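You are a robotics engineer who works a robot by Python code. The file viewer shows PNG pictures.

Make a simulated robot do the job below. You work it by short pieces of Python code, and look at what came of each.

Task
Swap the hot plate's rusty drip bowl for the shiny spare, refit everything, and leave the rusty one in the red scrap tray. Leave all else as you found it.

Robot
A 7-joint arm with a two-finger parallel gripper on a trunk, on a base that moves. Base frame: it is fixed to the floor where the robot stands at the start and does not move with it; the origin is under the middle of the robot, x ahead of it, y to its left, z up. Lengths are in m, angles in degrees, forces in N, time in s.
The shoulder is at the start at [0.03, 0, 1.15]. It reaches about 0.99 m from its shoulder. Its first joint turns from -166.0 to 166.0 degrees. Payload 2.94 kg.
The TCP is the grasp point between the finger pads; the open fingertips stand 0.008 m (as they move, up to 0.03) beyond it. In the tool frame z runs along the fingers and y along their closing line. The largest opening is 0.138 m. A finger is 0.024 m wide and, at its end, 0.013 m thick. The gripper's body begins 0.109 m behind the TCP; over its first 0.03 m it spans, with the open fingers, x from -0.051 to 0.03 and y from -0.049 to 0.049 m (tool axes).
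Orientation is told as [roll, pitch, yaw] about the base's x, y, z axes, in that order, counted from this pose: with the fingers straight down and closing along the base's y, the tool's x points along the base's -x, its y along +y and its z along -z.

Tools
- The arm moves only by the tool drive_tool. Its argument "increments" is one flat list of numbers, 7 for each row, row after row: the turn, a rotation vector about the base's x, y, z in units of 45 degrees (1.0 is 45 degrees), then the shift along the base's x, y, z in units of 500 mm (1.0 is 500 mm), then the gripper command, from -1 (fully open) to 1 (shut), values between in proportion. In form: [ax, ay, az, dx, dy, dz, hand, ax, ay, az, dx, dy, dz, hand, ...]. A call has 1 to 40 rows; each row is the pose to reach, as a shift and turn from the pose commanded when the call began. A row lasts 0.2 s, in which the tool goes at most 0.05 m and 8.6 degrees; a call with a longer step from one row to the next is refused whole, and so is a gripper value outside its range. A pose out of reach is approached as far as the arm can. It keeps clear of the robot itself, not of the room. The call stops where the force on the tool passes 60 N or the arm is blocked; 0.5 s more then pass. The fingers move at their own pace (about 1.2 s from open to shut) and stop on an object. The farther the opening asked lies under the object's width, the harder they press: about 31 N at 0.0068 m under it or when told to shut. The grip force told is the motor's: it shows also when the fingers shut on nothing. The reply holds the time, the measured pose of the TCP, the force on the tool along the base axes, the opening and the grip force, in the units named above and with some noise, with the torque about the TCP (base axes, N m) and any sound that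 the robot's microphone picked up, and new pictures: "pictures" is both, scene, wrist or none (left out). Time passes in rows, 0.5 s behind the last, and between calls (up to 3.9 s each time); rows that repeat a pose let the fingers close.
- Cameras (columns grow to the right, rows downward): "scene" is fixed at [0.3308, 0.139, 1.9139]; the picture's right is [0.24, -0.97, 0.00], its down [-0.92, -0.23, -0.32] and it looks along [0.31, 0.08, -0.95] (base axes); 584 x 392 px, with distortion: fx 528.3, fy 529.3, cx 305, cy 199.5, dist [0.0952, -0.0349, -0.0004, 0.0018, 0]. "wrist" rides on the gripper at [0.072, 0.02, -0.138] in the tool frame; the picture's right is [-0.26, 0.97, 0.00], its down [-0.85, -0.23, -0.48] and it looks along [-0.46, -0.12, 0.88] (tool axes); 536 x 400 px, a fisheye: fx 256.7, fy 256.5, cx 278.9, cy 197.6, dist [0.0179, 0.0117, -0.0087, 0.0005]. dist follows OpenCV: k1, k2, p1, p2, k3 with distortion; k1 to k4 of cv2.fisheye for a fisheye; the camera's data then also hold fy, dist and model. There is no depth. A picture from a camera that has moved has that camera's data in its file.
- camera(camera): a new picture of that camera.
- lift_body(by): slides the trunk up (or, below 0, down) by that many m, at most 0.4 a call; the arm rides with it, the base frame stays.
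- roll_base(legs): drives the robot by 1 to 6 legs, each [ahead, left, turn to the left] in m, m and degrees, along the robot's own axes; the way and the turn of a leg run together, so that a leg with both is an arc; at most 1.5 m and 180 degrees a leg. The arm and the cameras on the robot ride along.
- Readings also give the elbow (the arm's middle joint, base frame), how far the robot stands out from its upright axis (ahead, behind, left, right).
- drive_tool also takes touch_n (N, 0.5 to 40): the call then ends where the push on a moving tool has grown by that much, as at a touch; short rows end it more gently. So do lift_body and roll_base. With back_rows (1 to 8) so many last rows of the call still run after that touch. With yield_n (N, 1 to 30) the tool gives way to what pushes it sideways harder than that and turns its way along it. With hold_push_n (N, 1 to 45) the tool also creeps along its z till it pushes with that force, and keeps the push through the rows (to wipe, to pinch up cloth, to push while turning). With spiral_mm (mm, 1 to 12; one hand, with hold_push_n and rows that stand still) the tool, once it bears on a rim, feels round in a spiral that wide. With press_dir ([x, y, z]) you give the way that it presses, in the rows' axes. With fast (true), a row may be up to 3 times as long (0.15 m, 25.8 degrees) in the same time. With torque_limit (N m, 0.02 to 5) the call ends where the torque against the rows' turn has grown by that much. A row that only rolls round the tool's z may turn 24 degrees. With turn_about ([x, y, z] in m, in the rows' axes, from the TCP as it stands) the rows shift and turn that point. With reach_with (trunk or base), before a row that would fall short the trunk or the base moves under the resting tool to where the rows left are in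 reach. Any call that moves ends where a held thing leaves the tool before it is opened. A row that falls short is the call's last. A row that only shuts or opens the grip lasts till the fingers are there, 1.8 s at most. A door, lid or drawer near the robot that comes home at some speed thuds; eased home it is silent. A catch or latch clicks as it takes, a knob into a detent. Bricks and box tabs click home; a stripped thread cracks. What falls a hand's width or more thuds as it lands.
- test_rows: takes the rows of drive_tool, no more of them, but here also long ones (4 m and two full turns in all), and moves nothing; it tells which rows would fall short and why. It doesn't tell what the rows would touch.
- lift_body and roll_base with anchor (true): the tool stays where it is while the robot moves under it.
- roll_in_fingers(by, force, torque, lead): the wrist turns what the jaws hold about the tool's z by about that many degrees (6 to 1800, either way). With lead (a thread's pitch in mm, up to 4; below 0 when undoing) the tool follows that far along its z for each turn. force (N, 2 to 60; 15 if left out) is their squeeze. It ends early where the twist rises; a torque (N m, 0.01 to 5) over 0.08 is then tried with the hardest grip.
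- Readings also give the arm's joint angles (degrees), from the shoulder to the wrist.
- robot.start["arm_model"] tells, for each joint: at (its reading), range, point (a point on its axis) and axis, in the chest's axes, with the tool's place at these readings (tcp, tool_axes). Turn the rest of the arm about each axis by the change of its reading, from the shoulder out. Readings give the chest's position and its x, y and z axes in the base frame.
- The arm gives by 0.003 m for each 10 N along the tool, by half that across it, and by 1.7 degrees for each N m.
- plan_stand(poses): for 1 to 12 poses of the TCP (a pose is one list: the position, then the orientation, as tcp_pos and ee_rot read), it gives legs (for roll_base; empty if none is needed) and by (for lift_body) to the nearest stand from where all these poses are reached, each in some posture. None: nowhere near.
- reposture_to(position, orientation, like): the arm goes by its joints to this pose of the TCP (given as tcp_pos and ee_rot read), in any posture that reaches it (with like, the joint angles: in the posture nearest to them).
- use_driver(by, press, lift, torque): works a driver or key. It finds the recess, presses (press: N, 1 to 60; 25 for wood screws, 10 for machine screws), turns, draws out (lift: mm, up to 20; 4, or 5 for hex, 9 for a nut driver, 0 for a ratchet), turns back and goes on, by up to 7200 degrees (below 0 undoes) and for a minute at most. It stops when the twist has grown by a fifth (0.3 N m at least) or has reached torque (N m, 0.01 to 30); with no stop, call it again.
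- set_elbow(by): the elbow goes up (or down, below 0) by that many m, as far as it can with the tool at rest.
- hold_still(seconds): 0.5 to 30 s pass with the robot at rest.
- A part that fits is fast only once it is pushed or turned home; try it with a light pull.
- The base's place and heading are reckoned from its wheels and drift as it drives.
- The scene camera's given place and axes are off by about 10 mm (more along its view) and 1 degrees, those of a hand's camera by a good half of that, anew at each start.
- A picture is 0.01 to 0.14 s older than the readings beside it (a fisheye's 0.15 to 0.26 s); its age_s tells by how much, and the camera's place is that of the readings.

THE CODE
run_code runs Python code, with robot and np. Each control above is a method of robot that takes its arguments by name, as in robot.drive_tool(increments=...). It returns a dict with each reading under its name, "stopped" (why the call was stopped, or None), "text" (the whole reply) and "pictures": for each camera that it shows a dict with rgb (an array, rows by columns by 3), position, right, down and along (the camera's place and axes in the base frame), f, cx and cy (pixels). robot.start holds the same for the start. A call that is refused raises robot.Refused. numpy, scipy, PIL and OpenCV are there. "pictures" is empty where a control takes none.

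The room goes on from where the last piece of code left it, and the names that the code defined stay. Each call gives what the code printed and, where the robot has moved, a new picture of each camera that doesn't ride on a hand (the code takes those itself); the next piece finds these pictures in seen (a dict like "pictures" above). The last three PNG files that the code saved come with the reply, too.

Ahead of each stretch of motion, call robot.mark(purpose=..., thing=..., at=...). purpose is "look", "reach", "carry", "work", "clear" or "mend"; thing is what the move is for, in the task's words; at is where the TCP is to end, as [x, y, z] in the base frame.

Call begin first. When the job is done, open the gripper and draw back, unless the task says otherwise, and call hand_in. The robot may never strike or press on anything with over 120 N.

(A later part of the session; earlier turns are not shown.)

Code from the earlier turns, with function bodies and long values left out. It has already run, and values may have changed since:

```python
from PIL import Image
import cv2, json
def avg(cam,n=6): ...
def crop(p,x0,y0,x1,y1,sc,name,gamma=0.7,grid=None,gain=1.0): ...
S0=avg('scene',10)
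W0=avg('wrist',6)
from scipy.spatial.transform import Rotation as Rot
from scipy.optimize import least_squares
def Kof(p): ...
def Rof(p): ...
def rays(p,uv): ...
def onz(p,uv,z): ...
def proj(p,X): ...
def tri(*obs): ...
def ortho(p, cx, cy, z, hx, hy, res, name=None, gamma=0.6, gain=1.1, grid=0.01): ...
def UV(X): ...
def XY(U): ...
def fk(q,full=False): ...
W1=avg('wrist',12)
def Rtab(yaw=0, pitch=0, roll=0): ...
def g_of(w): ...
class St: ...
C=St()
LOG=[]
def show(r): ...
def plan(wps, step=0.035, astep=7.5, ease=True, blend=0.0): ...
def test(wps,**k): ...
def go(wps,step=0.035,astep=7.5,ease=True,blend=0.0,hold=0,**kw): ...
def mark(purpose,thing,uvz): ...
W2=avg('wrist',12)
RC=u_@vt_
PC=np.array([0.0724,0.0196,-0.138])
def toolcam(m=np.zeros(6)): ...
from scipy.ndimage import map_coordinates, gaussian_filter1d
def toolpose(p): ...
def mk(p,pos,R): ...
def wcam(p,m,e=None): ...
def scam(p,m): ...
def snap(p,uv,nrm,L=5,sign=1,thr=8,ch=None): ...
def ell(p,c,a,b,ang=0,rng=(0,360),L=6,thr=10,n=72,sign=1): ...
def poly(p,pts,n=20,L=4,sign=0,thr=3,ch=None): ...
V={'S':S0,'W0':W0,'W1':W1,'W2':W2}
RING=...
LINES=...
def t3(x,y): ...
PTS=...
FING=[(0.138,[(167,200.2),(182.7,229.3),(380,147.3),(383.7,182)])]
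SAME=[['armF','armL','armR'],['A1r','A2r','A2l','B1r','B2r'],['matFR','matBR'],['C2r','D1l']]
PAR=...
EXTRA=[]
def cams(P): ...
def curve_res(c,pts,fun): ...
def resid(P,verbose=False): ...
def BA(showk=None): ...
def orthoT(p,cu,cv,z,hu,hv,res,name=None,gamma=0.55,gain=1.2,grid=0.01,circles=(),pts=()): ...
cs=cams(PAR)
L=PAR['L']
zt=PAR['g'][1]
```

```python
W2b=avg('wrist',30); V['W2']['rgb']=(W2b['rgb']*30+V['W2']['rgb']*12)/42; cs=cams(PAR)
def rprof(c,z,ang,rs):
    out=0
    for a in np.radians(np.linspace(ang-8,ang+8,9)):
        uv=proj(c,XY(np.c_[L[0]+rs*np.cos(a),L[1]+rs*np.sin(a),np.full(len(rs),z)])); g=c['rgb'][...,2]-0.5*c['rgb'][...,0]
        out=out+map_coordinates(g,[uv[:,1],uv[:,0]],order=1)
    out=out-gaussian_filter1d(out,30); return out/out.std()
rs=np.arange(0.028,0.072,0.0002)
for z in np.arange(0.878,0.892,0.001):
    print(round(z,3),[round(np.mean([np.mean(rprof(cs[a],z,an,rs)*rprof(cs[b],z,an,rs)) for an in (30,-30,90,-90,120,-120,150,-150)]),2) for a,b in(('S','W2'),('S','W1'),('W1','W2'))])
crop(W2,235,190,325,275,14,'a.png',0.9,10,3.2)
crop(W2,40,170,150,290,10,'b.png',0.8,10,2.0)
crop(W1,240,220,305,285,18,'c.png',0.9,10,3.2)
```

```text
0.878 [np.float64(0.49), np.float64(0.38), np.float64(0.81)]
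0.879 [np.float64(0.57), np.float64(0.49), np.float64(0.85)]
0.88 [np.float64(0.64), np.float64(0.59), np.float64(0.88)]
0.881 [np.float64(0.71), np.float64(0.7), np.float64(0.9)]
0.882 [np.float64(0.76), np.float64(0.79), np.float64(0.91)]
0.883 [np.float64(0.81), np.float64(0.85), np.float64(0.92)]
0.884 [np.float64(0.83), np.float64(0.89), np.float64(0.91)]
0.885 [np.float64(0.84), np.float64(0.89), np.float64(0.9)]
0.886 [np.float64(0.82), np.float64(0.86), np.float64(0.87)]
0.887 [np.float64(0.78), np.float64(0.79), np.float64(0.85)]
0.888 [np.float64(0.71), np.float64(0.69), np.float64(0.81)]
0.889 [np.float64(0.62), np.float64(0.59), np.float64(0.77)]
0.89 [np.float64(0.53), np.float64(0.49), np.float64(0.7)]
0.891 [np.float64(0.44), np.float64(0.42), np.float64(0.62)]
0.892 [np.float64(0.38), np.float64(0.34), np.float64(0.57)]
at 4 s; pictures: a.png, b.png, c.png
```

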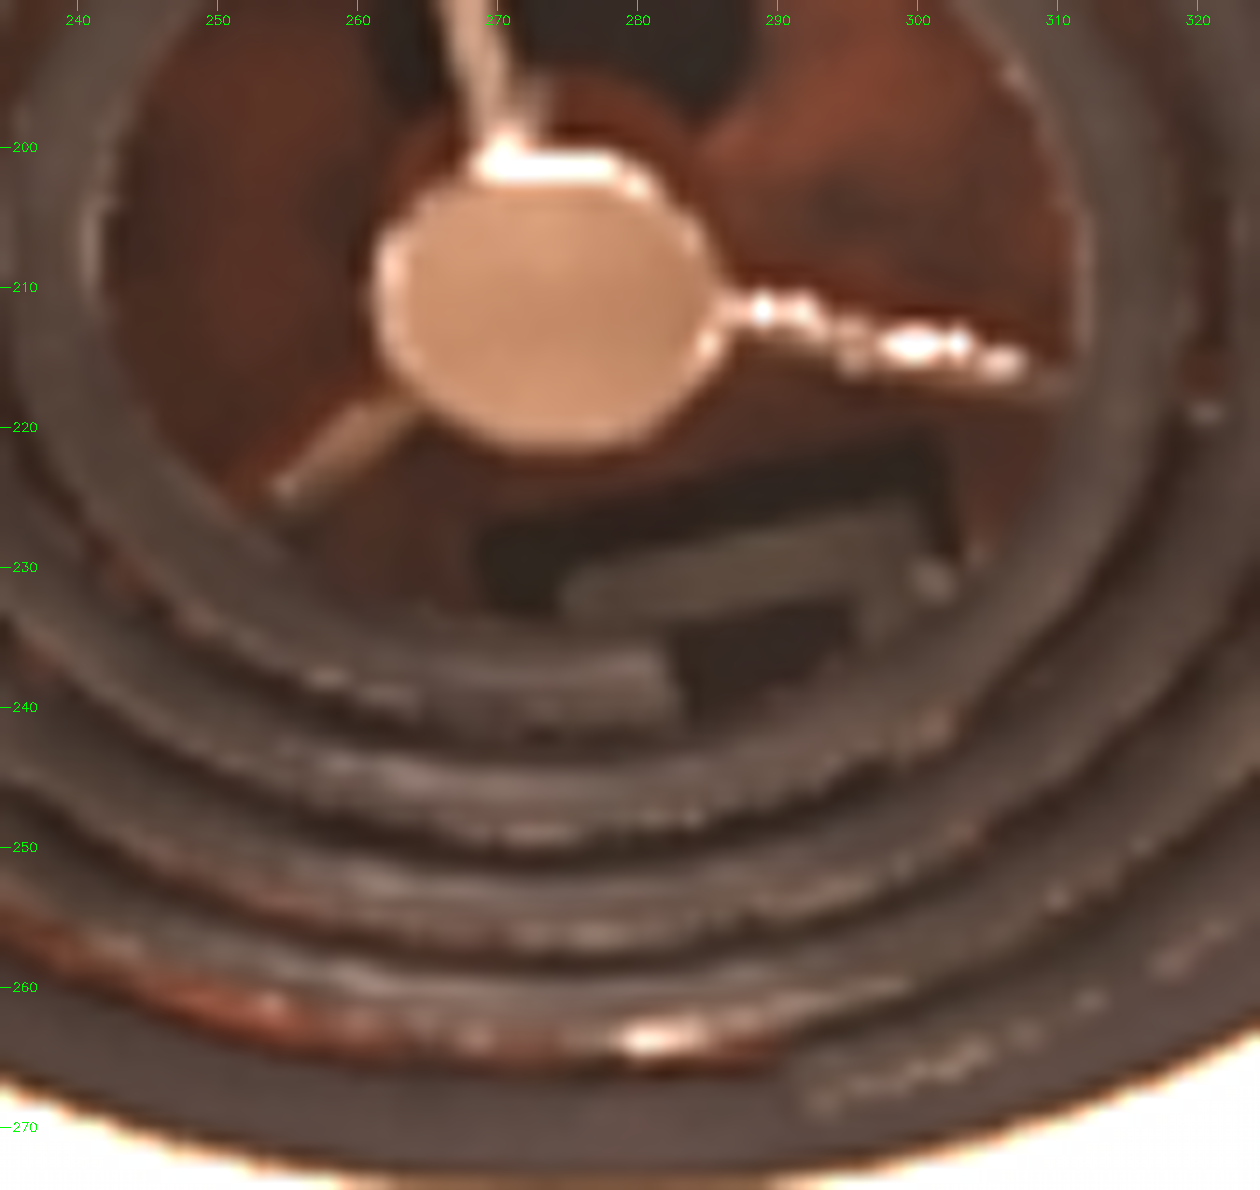

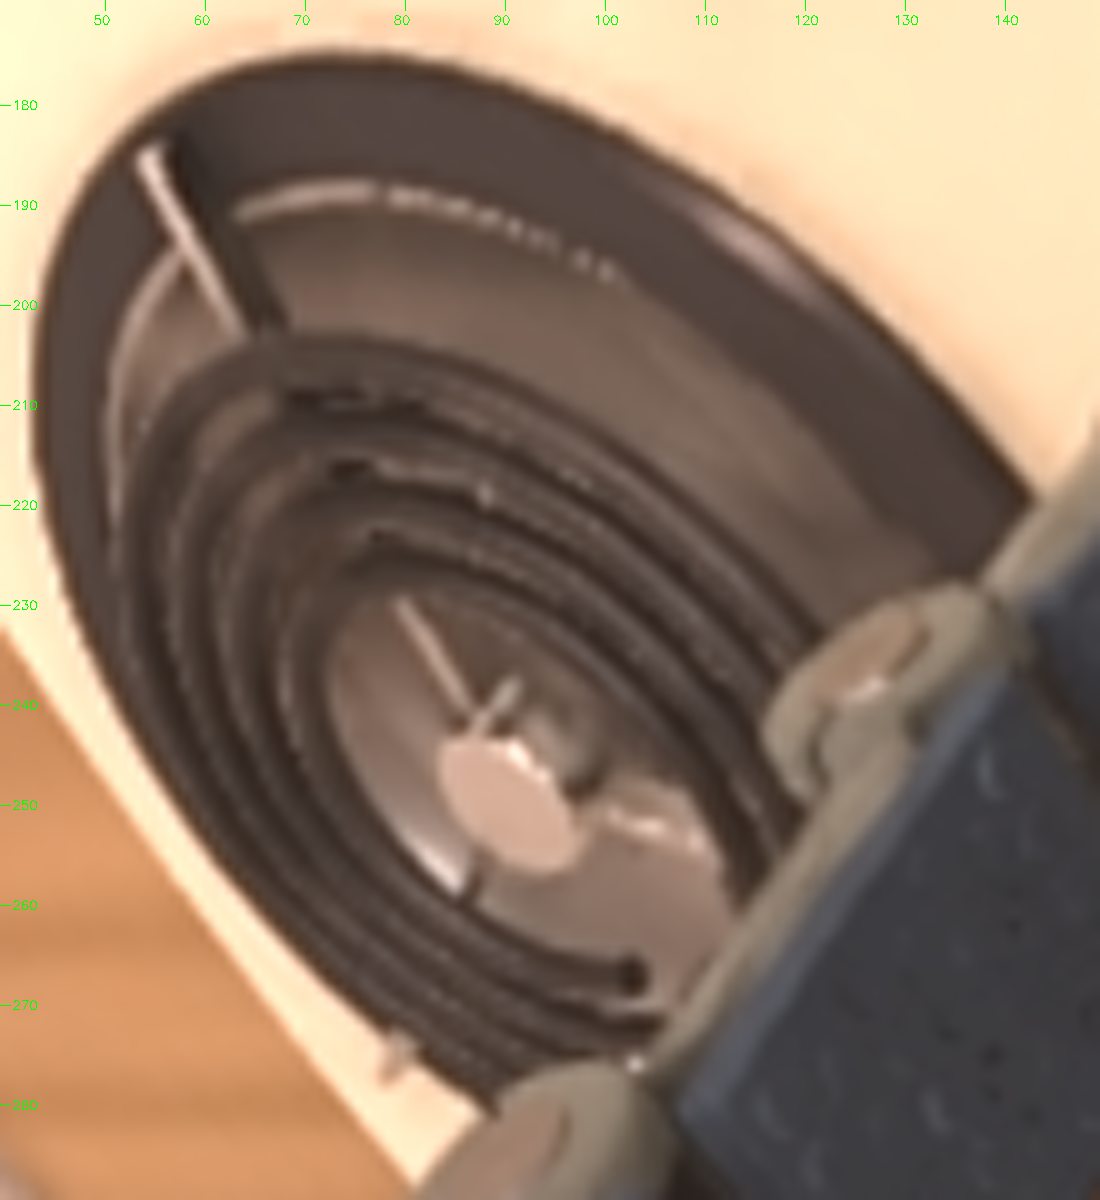

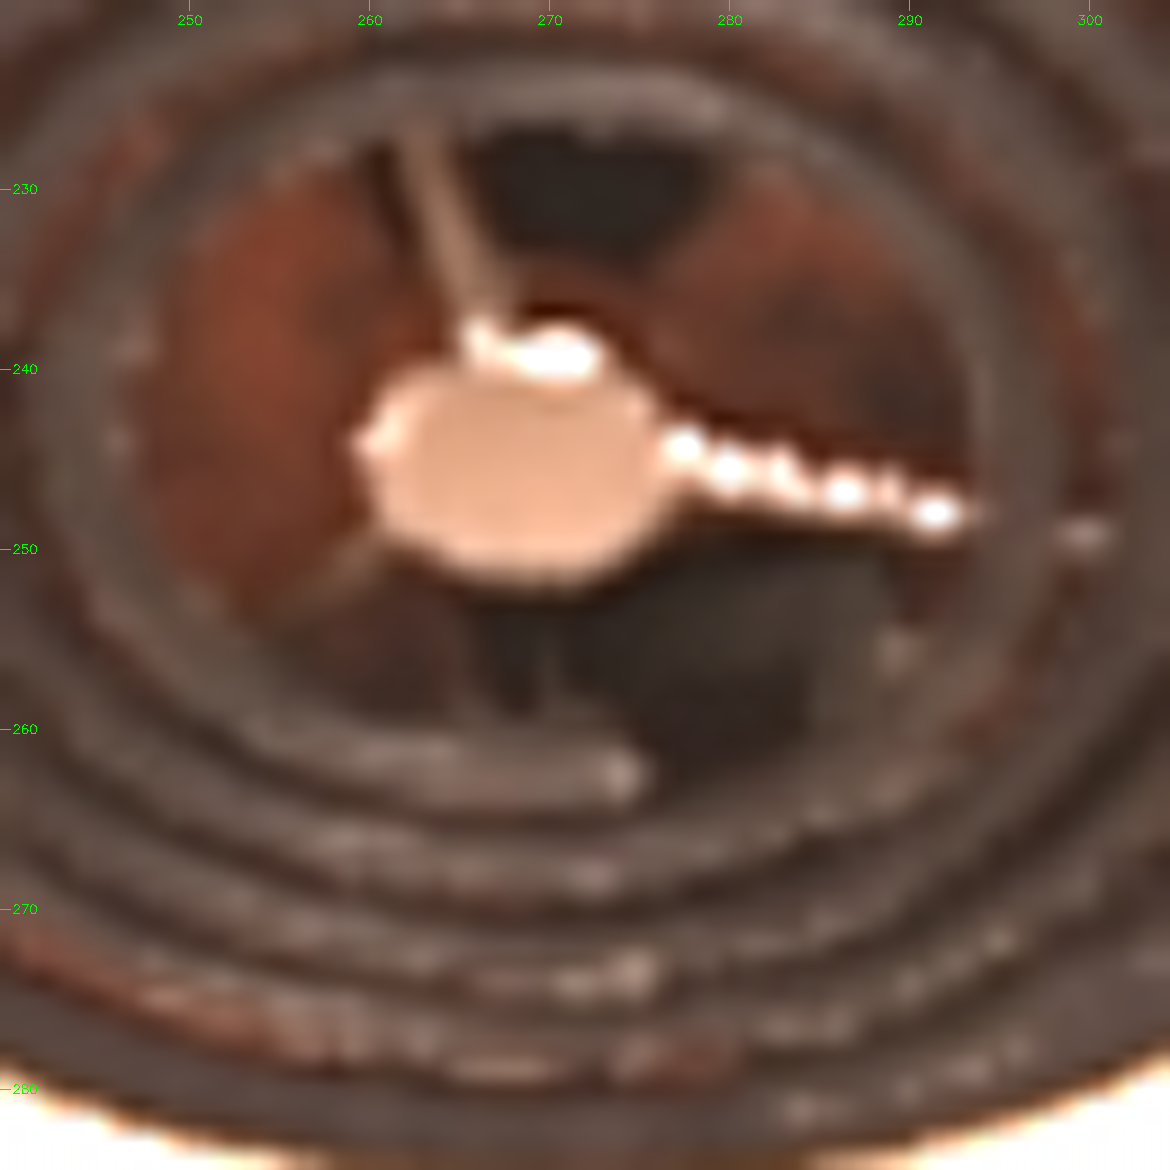

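```python
YAW=-0.55
mark('reach','left coil of the hot plate',[0.600,-0.3677,0.885])
r=go([([0.600,-0.3677,0.905],Rtab(YAW),-1)],step=0.03)
W3=avg('wrist',16); V['W3']=W3; PAR['eW3']=np.zeros(6); print(UV(toolpose(W3)[0]),UV(toolpose(W2)[0]))
def circ_edges(c,cu,cv_,R,z,rng=(0,360),n=72,L_=4,thr=10,sign=1,ch=None):
    t=np.radians(np.linspace(*rng,n,endpoint=False)); f=lambda R:proj(c,XY(np.c_[cu+R*np.cos(t),cv_+R*np.sin(t),np.full(n,z)]))
    uv=f(R); nr=f(R+0.001)-uv; nr/=np.linalg.norm(nr,axis=1)[:,None]; return snap(c,uv,nr,L_,sign,thr,ch)
def overlay(p,pts,name,box=None,sc=3,gamma=0.6,gain=1.2,grid=20):
    box=box or (0,0,p['rgb'].shape[1],p['rgb'].shape[0]); a=crop(p,*box,sc,name,gamma,grid,gain)
    for q in pts: cv2.circle(a,(int((q[0]-box[0]+.5)*sc),int((q[1]-box[1]+.5)*sc)),2,(0,255,0),-1)
    Image.fromarray(a).save(name)
cs=cams(PAR)
e3=np.vstack([circ_edges(cs['W3'],*PAR['L'],PAR['g'][0],zt+0.002,rg,n) for rg,n in(((-42,42),16),((95,265),36))])
pp=np.array([proj(cs['W3'],XY(PAR[k]))[0] for k in PTS]); print(dict(zip(PTS,pp.round(1).tolist())))
overlay(W3,np.vstack([e3,pp]),'a.png')
overlay(W3,pp,'b.png',(150,10,420,250),5,0.55,1.3,10)
```

```text
t 5.3 uvz [ 0.6013 -0.3673  0.9057] rot [0.0, -0.1, 31.1] F [-0.2  0.5  0.6] T [-0.01 -0.   -0.02] w 0.138 gf 0.0 stop None
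   q [62.5, 59.0, 39.3, 70.8, -37.6, 62.6, -19.8] elbow [ 0.3007 -0.2366  1.3119] chest [0.0697, 0.0899, 1.1504]
   >> joints allow a turn about the tool's z of: [240.0, -160.0]
[ 0.5993 -0.3676  0.9058] [ 0.5546 -0.3562  0.9456]
{'hubL': [269.9, 183.0], 'armF': [228.9, 46.4], 'armL': [385.2, 207.7], 'armR': [196.5, 248.5], 'Lc': [176.2, 0.8], 'Tc': [141.8, 29.3], 'A1r': [391.3, -39.2], 'A2r': [409.6, 32.7], 'A2l': [536.7, 34.2], 'B1r': [423.1, 163.1], 'B2r': [422.0, 215.9], 'C2r': [538.4, 53.4], 'D1l': [595.1, 121.6], 'matFR': [362.8, -80.2], 'matBR': [409.2, 257.8], 'cardL': [289.4, 343.5], 'cardR': [239.6, 348.3]}
at 5 s; pictures: scene, a.png, b.png
```

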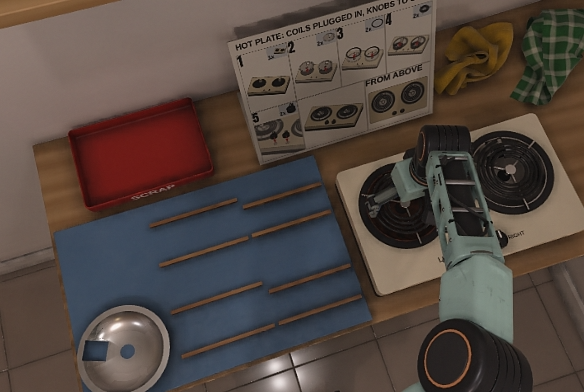

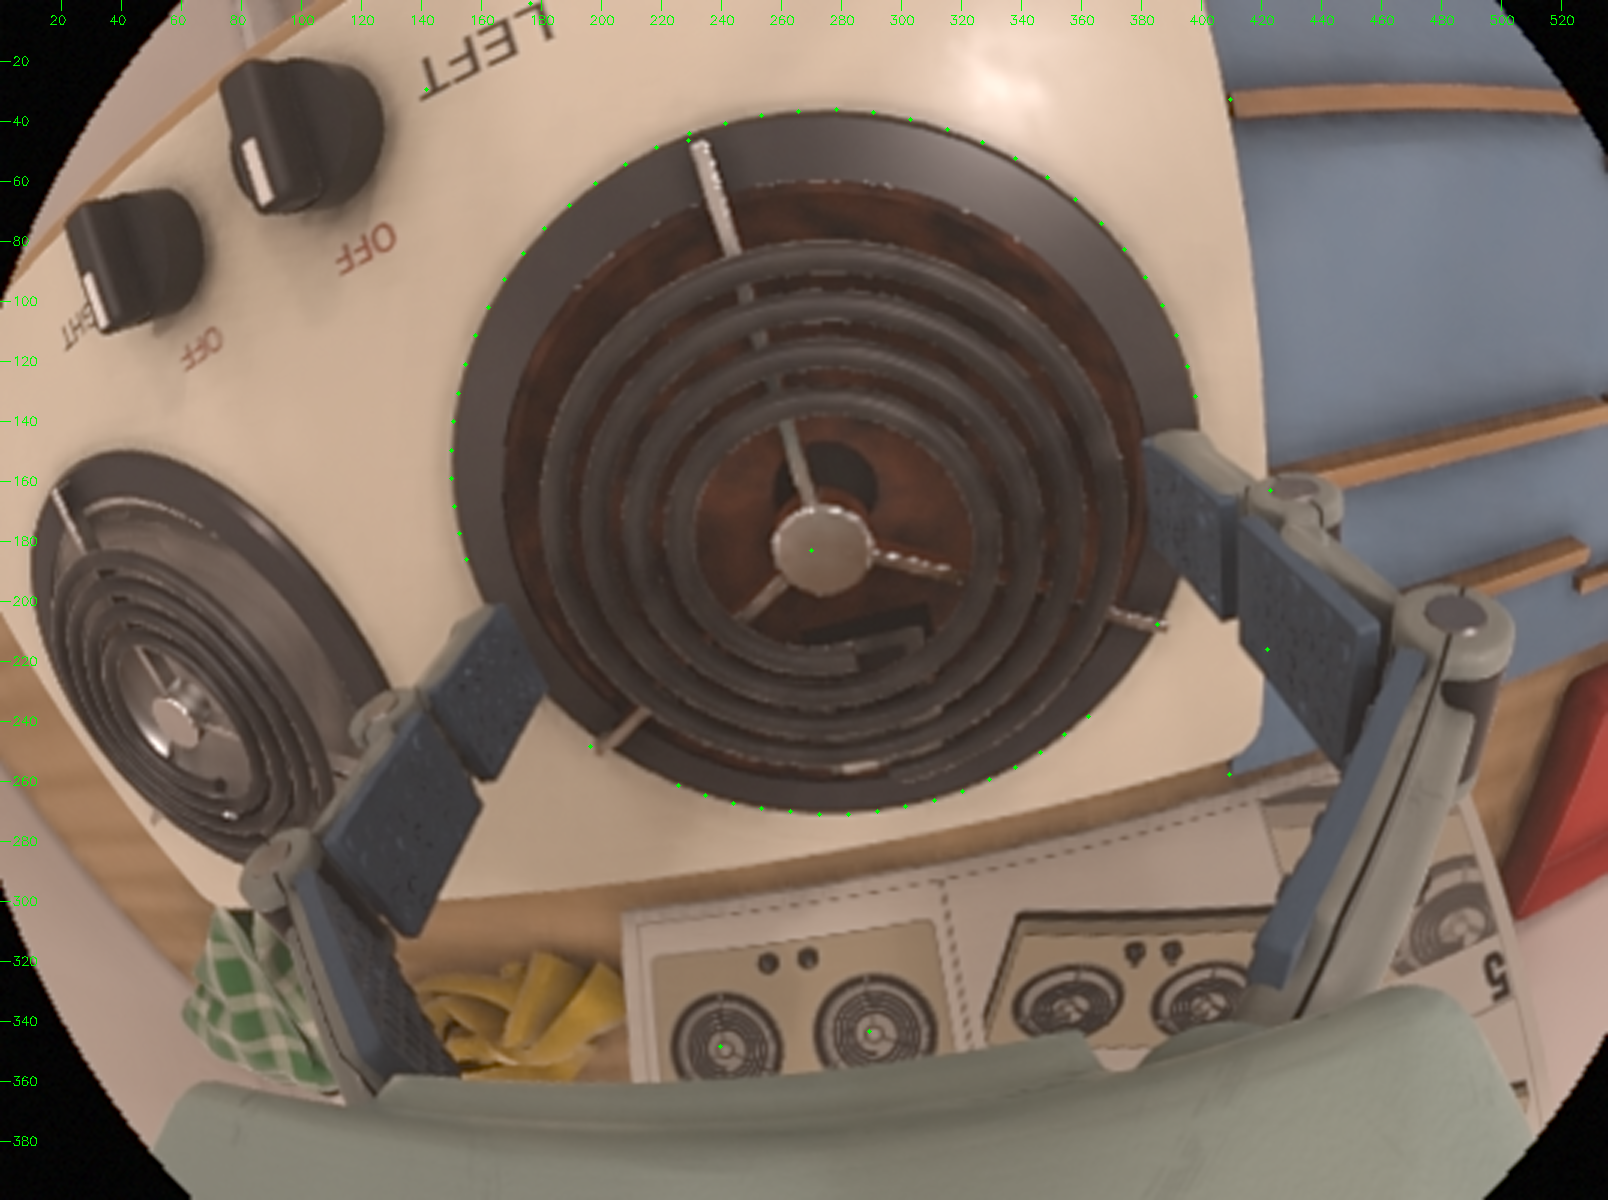

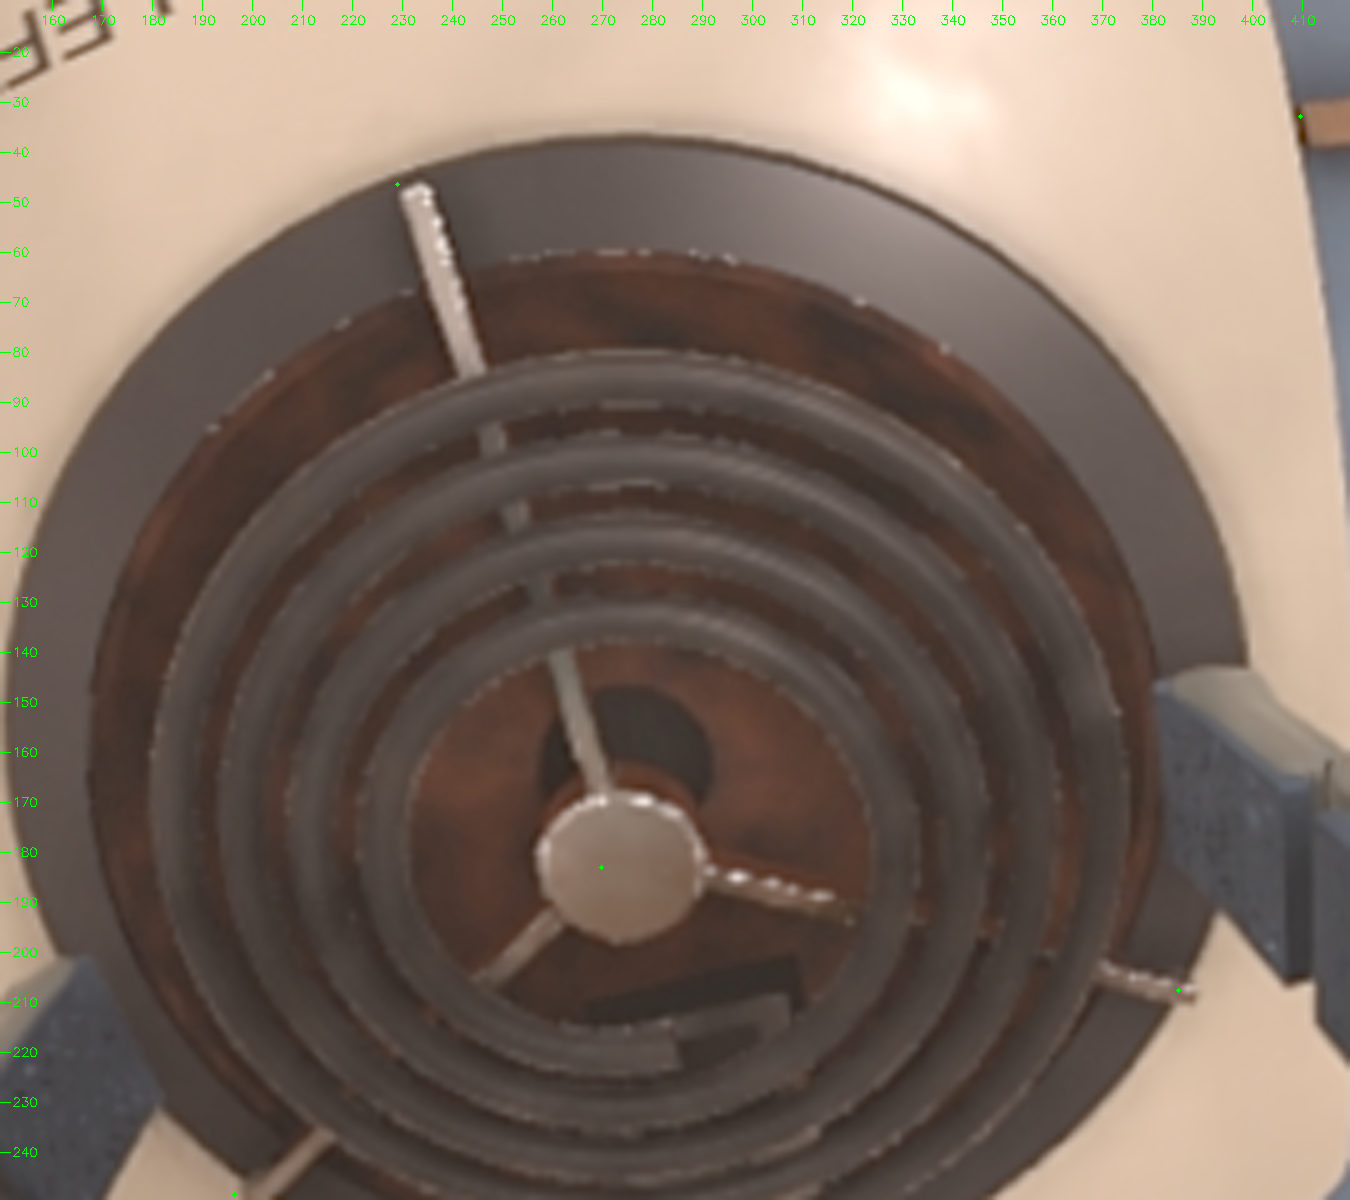

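```python
import inspect
for k,uv in dict(hubL=(274,183.6),armF=(232.5,46.3),armL=(388.7,208.3),armR=(198.6,250.2),Tc=(145.3,29.3),A2r=(410,34.3),matBR=(410.3,258),cardL=(291.3,344.3),cardR=(241.6,349.3)).items(): PTS[k]['W3']=uv
RING.append(('W3','L',e3))
RING.append(('W3','R',circ_edges(cs['W3'],*PAR['R'],PAR['g'][0],zt+0.002,(95,215),20,5)))
LINES.append(('W3','back',poly(W3,[(150,300),(280,284),(405,254)],20,3))); LINES.append(('W3','left',poly(W3,[(403.5,6),(415.5,75),(421.5,145)],14,3)))
ESD=np.r_[[0.001]*3,[0.002]*3]
def resid(P,verbose=False):
    cs=cams(P); out={}
    Rr,zt,h=P['g']
    for v,w,pts in RING:
        f=lambda c,q: np.minimum(np.linalg.norm(UV(onz(c,q,zt+0.001))[:,:2]-P[w],axis=1),np.linalg.norm(UV(onz(c,q,zt+h))[:,:2]-P[w],axis=1))-Rr
        out['ring'+v+w]=curve_res(cs[v],pts,f)/0.6
    for v,w,pts in LINES:
        def f(c,q):
            X=UV(onz(c,q,zt)); a=P['ln'][2]
            return X[:,0]+a*(X[:,1]+0.376)-P['ln'][0] if w=='back' else X[:,1]-a*(X[:,0]-0.606)-P['ln'][1]
        out['line'+v+w]=curve_res(cs[v],pts,f)/0.7
    for k,o in PTS.items():
        out[k]=np.concatenate([proj(cs[v],XY(P[k]))[0]-uv for v,uv in o.items()])/0.5
    for g in SAME: z=np.array([P[k][2] for k in g]); out['same'+g[0]]=(z-z.mean())/0.0004
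    out['txt']=(np.array([P['Lc'][2],P['Tc'][2]])-zt)/0.0003
    for i,(w,uv) in enumerate(FING):
        a,dy=P['fw']; z=P['fz%d'%i][0]; y=w/2+dy
        out['fing%d'%i]=np.nan_to_num((proj(toolcam(P['m']),[[a,-y,z],[-a,-y,z],[a,y,z],[-a,y,z]])-uv).ravel()/0.6)
    out['fprior']=np.r_[(P['fw']-[0.012,0])/[0.001,0.001],(P['fz0']-0.008)/0.0007]
    out['pm']=P['m']/np.r_[[0.005]*3,[0.01]*3]; out['ps']=P['s']/np.r_[0.01,0.01,0.02,[0.017]*3]
    for k in V:
        if k.startswith('W'): out['pe'+k]=P['e'+k]/(np.r_[0.005,0.005,0.001,0.002,0.002,0.012] if k=='W0' else ESD)
    out['h']=np.array([(h-0.005)/0.003])
    for f in EXTRA: out.update(f(P,cs))
    if verbose: print({k:round(float(np.sqrt(np.mean(v**2))),2) for k,v in out.items() if np.mean(v**2)>0.5})
    return np.concatenate(list(out.values()))
BA(['m','s','L','g','ln','fw','eW1','eW2','eW3','hubL','armF','armL','armR','A1r','A2r','A2l','matFR'])
cs=cams(PAR); L=PAR['L']; zt=PAR['g'][1]
def truetool(k):
    t,Rt=toolpose(V[k]); e=PAR['e'+k]; return t+e[:3],Rot.from_rotvec(e[3:]).as_matrix()@Rt
t,Rt=truetool('W3'); print('true tcp',UV(t))
fp=UV(t+np.array([[a,y,0.008] for a in(-.012,.012) for y in(-.069,.069)])@Rt.T); print(fp)
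orthoT(cs['W3'],L[0],L[1],zt+0.0165,0.11,0.11,0.0002,'a.png',pts=fp[:,:2])
```

```text
{'A1r': 0.76, 'A2l': 0.84, 'ps': 0.72, 'peW1': 1.09, 'peW3': 0.94}
m [-0.0043  0.0034  0.0062  0.004  -0.0027 -0.0002] +- [0.0009 0.0005 0.0019 0.0014 0.0018 0.0027]
s [ 0.0035  0.0004  0.0198 -0.0147  0.0117 -0.0153] +- [0.0044 0.004  0.006  0.0034 0.004  0.003 ]
L [ 0.6002 -0.3689] +- [0.0014 0.0008]
g [0.0946 0.8663 0.0032] +- [0.0006 0.0025 0.0004]
ln [ 0.7118 -0.2546 -0.0076] +- [0.002  0.0008 0.0031]
fw [0.012  0.0004] +- [0.0003 0.0009]
eW1 [ 0.001   0.0015 -0.     -0.0027 -0.0016  0.0024] +- [0.0007 0.0006 0.0007 0.0014 0.0015 0.0013]
eW2 [-0.0007  0.0002 -0.0005  0.001  -0.0009 -0.0002] +- [0.0006 0.0006 0.0006 0.0013 0.0014 0.0013]
eW3 [-0.0002 -0.0015  0.0001  0.0014  0.0029 -0.0012] +- [0.0007 0.0006 0.0007 0.0014 0.0015 0.0013]
hubL [ 0.6003 -0.369   0.8834] +- [0.0016 0.0008 0.0028]
armF [ 0.509  -0.3681  0.878 ] +- [0.0011 0.0008 0.0026]
armL [ 0.6459 -0.2907  0.8779] +- [0.0018 0.0008 0.0026]
armR [ 0.6444 -0.4476  0.8781] +- [0.0018 0.0012 0.0026]
A1r [ 0.4545 -0.225   0.8171] +- [0.0012 0.0011 0.0029]
A2r [ 0.522  -0.2256  0.8171] +- [0.0013 0.001  0.0028]
A2l [ 0.5235 -0.044   0.8175] +- [0.0015 0.0021 0.0029]
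matFR [ 0.4032 -0.2312  0.8038] +- [0.0013 0.0011 0.003 ]
true tcp [ 0.5983 -0.3688  0.9059]
[[ 0.6096 -0.438   0.8979]
 [ 0.611  -0.3     0.8979]
 [ 0.5856 -0.4377  0.8979]
 [ 0.587  -0.2997  0.8979]]
at 5 s; pictures: a.png
```

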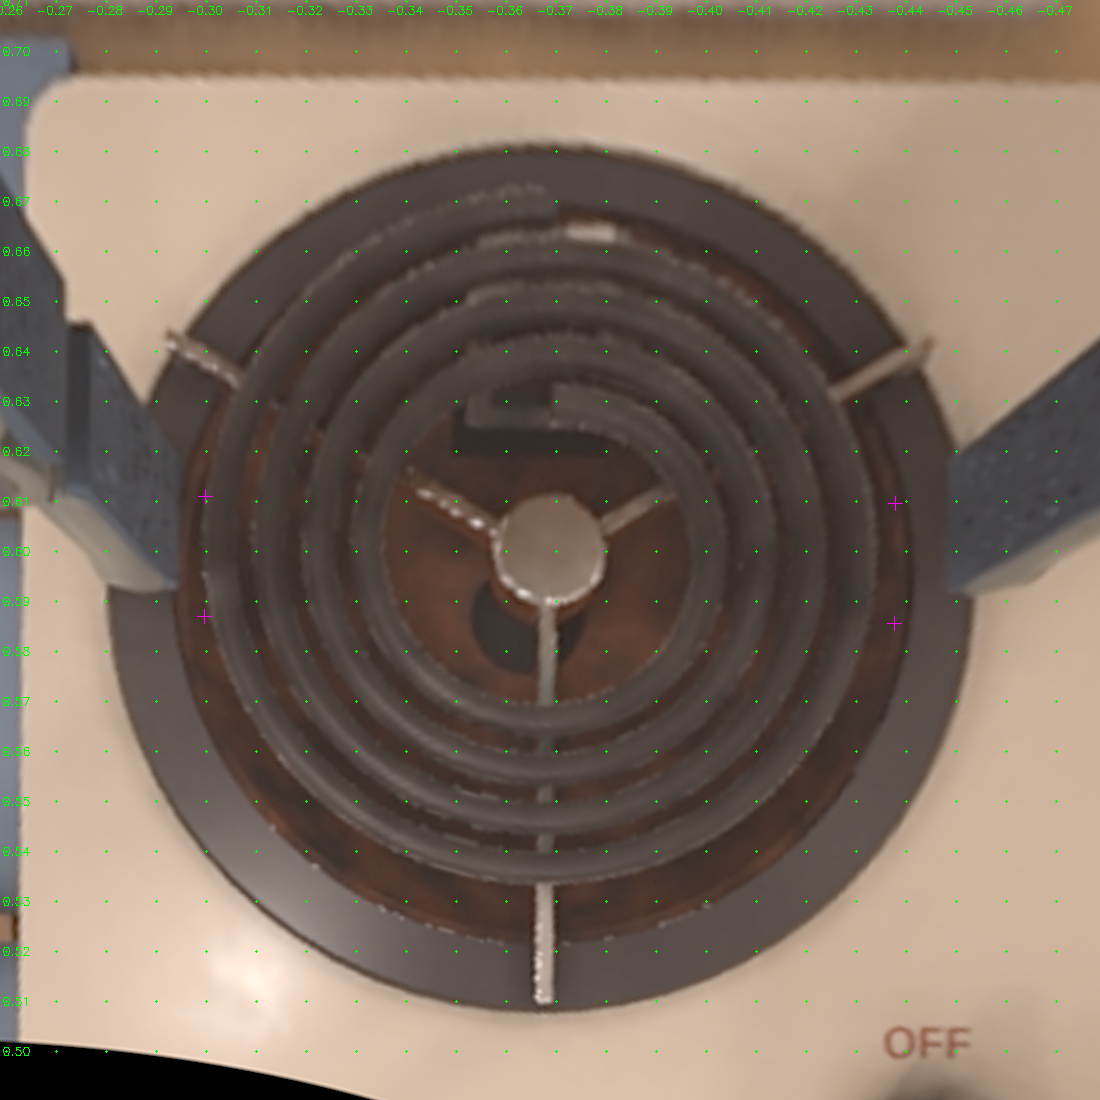

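```python
mark('reach','left coil of the hot plate',[0.602,-0.3654,0.884])
r=go([([0.602,-0.3654,0.898],None,None),([0.602,-0.3654,0.884],None,None)],step=0.005,touch_n=4)
W4=avg('wrist',12); print(UV(toolpose(W4)[0]))
def locate(W,rngs=((-40,40),(105,255)),zring=None,R=None,verbose=True):
    # tool translation error from ring outline + plate's back and left edges
    zt=PAR['g'][1]; h=PAR['g'][2]; Rr=R or PAR['g'][0]; e=np.zeros(6)
    for it in range(2):
        c=wcam(W,PAR['m'],e)
        pts=np.vstack([circ_edges(c,*PAR['L'],Rr,zt+0.002,rg,int((rg[1]-rg[0])/4),6 if it==0 else 2.5).reshape(-1,2) for rg in rngs])
        f=lambda c,q: np.minimum(np.linalg.norm(UV(onz(c,q,zt+0.001))[:,:2]-PAR['L'],axis=1),np.linalg.norm(UV(onz(c,q,zt+h))[:,:2]-PAR['L'],axis=1))-Rr
        s=least_squares(lambda e:np.r_[curve_res(wcam(W,PAR['m'],e),pts,f)/0.5,e/np.r_[[0.002]*3,[0.001]*3]],e,loss='soft_l1',x_scale=0.001); e=s.x
    if verbose: print('true tcp',UV(toolpose(W)[0]+e[:3]),'err',UV(e[:3]),'rms',np.sqrt(np.mean(s.fun**2)),len(pts))
    return wcam(W,PAR['m'],e),e
c4,e4=locate(W4); t,Rt=toolpose(W4); fp=UV(t+e4[:3]+np.array([[a,y,0.008] for a in(-.012,.012) for y in(-.069,.069)])@Rt.T)
orthoT(c4,L[0],L[1],zt+0.0165,0.11,0.11,0.0002,'a.png',pts=fp[:,:2])
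```

```text
t 6.8 uvz [ 0.6031 -0.3657  0.894 ] rot [-0.2, -0.2, 31.0] F [-0.6  0.2  0. ] T [ 0.01 -0.02  0.04] w 0.138 gf 0.0 stop stopped in row 5: the force on the tool changed by as much as was asked; the commanded pose now lies on the row's line, as far along as the tool got
   q [62.0, 59.8, 38.5, 70.9, -37.8, 61.4, -19.5] elbow [ 0.3076 -0.2338  1.308 ] chest [0.0697, 0.0899, 1.1503]
   >> joints allow a turn about the tool's z of: [240.0, -160.0]
   >> heard: pop
   >> stopped in row 5: the force on the tool changed by as much as was asked; the commanded pose now lies on the row's line, as far along as the tool got
[ 0.6011 -0.3678  0.8939]
true tcp [ 0.6014 -0.3685  0.8934] err [ 0.0004 -0.0006 -0.0005] rms 0.25955964552454297 57
at 7 s; pictures: scene, a.png
```

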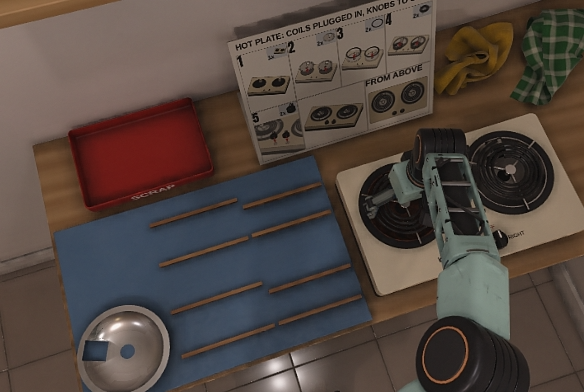

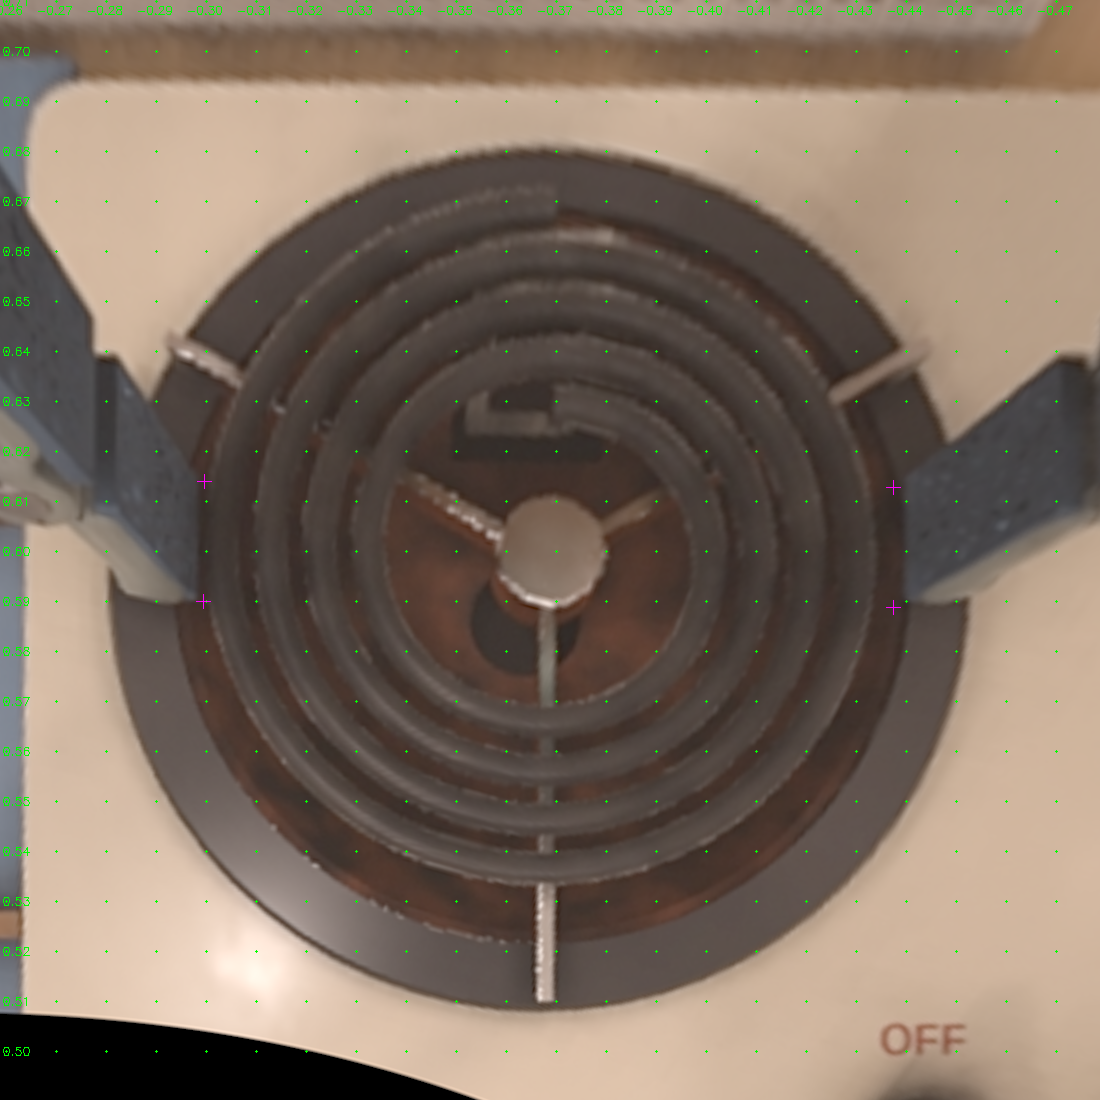

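```python
def go(wps,step=0.035,astep=7.5,ease=True,blend=0.0,hold=0,**kw):
    rows,p,R,g=plan(wps,step,astep,ease,blend)
    if hold: rows=np.vstack([rows]+[rows[-1:]]*hold)
    r=robot.drive_tool(increments=[float(x) for x in rows.ravel()],**kw)
    if r['stopped']:
        m=np.array(r['tcp_pos']); rr=np.vstack([np.r_[np.zeros(6),C.g],rows]); tt=np.linspace(0,len(rr)-1,200*len(rr))
        D=np.stack([np.interp(tt,np.arange(len(rr)),rr[:,k]) for k in range(7)],1); i=np.linalg.norm(C.p+D[:,3:6]*0.5-m,axis=1).argmin()
        C.p=C.p+D[i,3:6]*0.5 if "row's line" in r['stopped'] else m
        C.R=Rot.from_rotvec(D[i,:3]*45,degrees=True)*C.R; g=D[i,6]
    else: C.p=p; C.R=R
    C.g=g; C.last=r; LOG.append(r); show(r); print('   cmd',UV(C.p)); return r
def show(r):
    print('t %.1f'%r['time_s'],'uvz',UV(r['tcp_pos']),'rot',r['ee_rot'],'F',UV(r['wrist_force']).round(1),'T',UV(r['wrist_torque']).round(2),'w',r['width'],'gf',r['grasp_force'])
    print('   q',r['joint angles'],'chest z',r['chest position'][2])
    known=['time_s','tcp_pos','ee_rot','wrist_force','wrist_torque','width','grasp_force','joint angles','elbow','trunk travel','robot x','stands out','chest','joints allow']
    for l in r['text'].split('\n'):
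        if not any(l.startswith(k+':') or (k in('trunk travel','robot x','chest','joints allow') and l.startswith(k)) for k in known): print('   >>',l)
C.p=XY([0.602,-0.3654,0.8937])
r=go([([0.6015,-0.3632,0.8937],None,None)])
W5=avg('wrist',12); print(UV(toolpose(W5)[0]))
c5,e5=locate(W5); t,Rt=toolpose(W5); fp=UV(t+e5[:3]+np.array([[a,y,0.008] for a in(-.012,.012) for y in(-.069,.069)])@Rt.T)
orthoT(c5,L[0],L[1],zt+0.0165,0.10,0.10,0.00025,'a.png',pts=fp[:,:2],grid=0.02)
```

```text
t 7.3 uvz [ 0.6029 -0.3653  0.8939] rot [-0.2, -0.2, 31.1] F [ 0.6 -3.6 -3. ] T [0.08 0.01 0.04] w 0.138 gf 0.3
   q [62.0, 59.6, 38.5, 71.3, -37.8, 61.1, -19.4] chest z 1.1492
   >> heard: snap
   cmd [ 0.6015 -0.3632  0.8937]
[ 0.6008 -0.3674  0.8939]
true tcp [ 0.6011 -0.3678  0.893 ] err [ 0.0003 -0.0004 -0.0009] rms 0.311126382821745 57
at 7 s; pictures: scene, a.png
```

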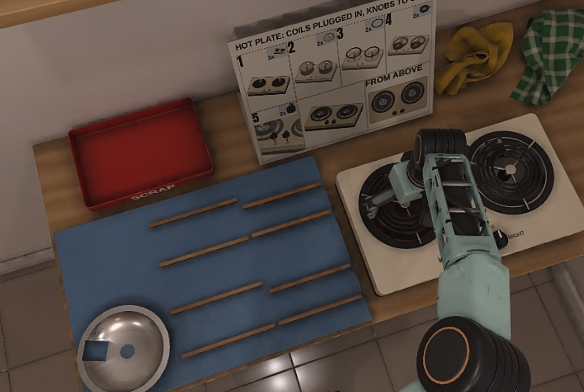

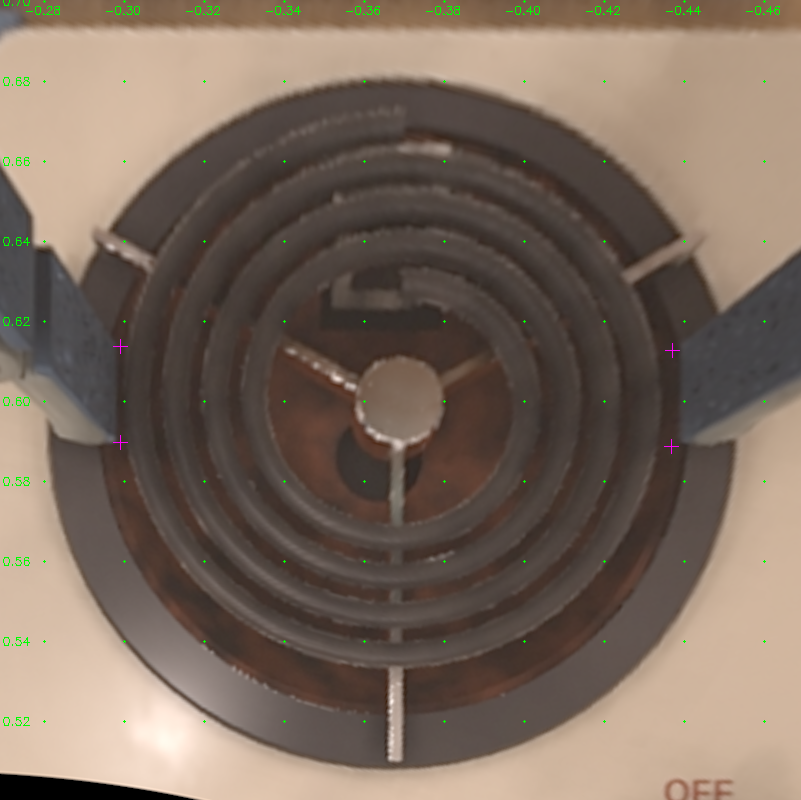

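```python
r=robot.hold_still(seconds=0.6); print(r['text'])
W6=avg('wrist',12); print(UV(toolpose(W6)[0])); c6,e6=locate(W6)
a=np.hstack([crop(W,140,170,215,265,7,'t.png',0.7,10,2.2) for W in(W3,W4,W6)])
b=np.hstack([crop(W,350,120,425,215,7,'t.png',0.7,10,2.2) for W in(W3,W4,W6)])
Image.fromarray(np.vstack([a,b])).save('a.png')
```

```text
time_s: 7.9
tcp_pos: [0.7046, 0.005, 0.8948]
ee_rot: [-0.1, -0.2, 31.1]
wrist_force: [1.3, -0.7, 1.8]
mean force: [2.99, -2.65, -1.07]
wrist_torque: [-0.11, -0.04, -0.01]
width: 0.138
grasp_force: 0.4
joint angles: [62.1, 59.5, 38.6, 71.4, -37.7, 61.3, -19.4]
elbow: [0.3841, -0.0375, 1.3094]
trunk travel left (down, up): [-0.371, 0.083]
robot x, y, heading: [0.0686, 0.0931, 31.4]
stands out: [0.547, 0.283, 0.283, 0.498]
chest position: [0.0684, 0.0896, 1.1493]
chest axes: [[0.8526, 0.5226, 0.0001], [-0.5226, 0.8526, 0.0001], [-0.0001, -0.0001, 1.0]]
[ 0.5998 -0.3635  0.8946]
true tcp [ 0.6009 -0.3679  0.8934] err [ 0.0011 -0.0044 -0.0012] rms 0.38895357285611976 57
at 8 s; pictures: scene, t.png, a.png
```

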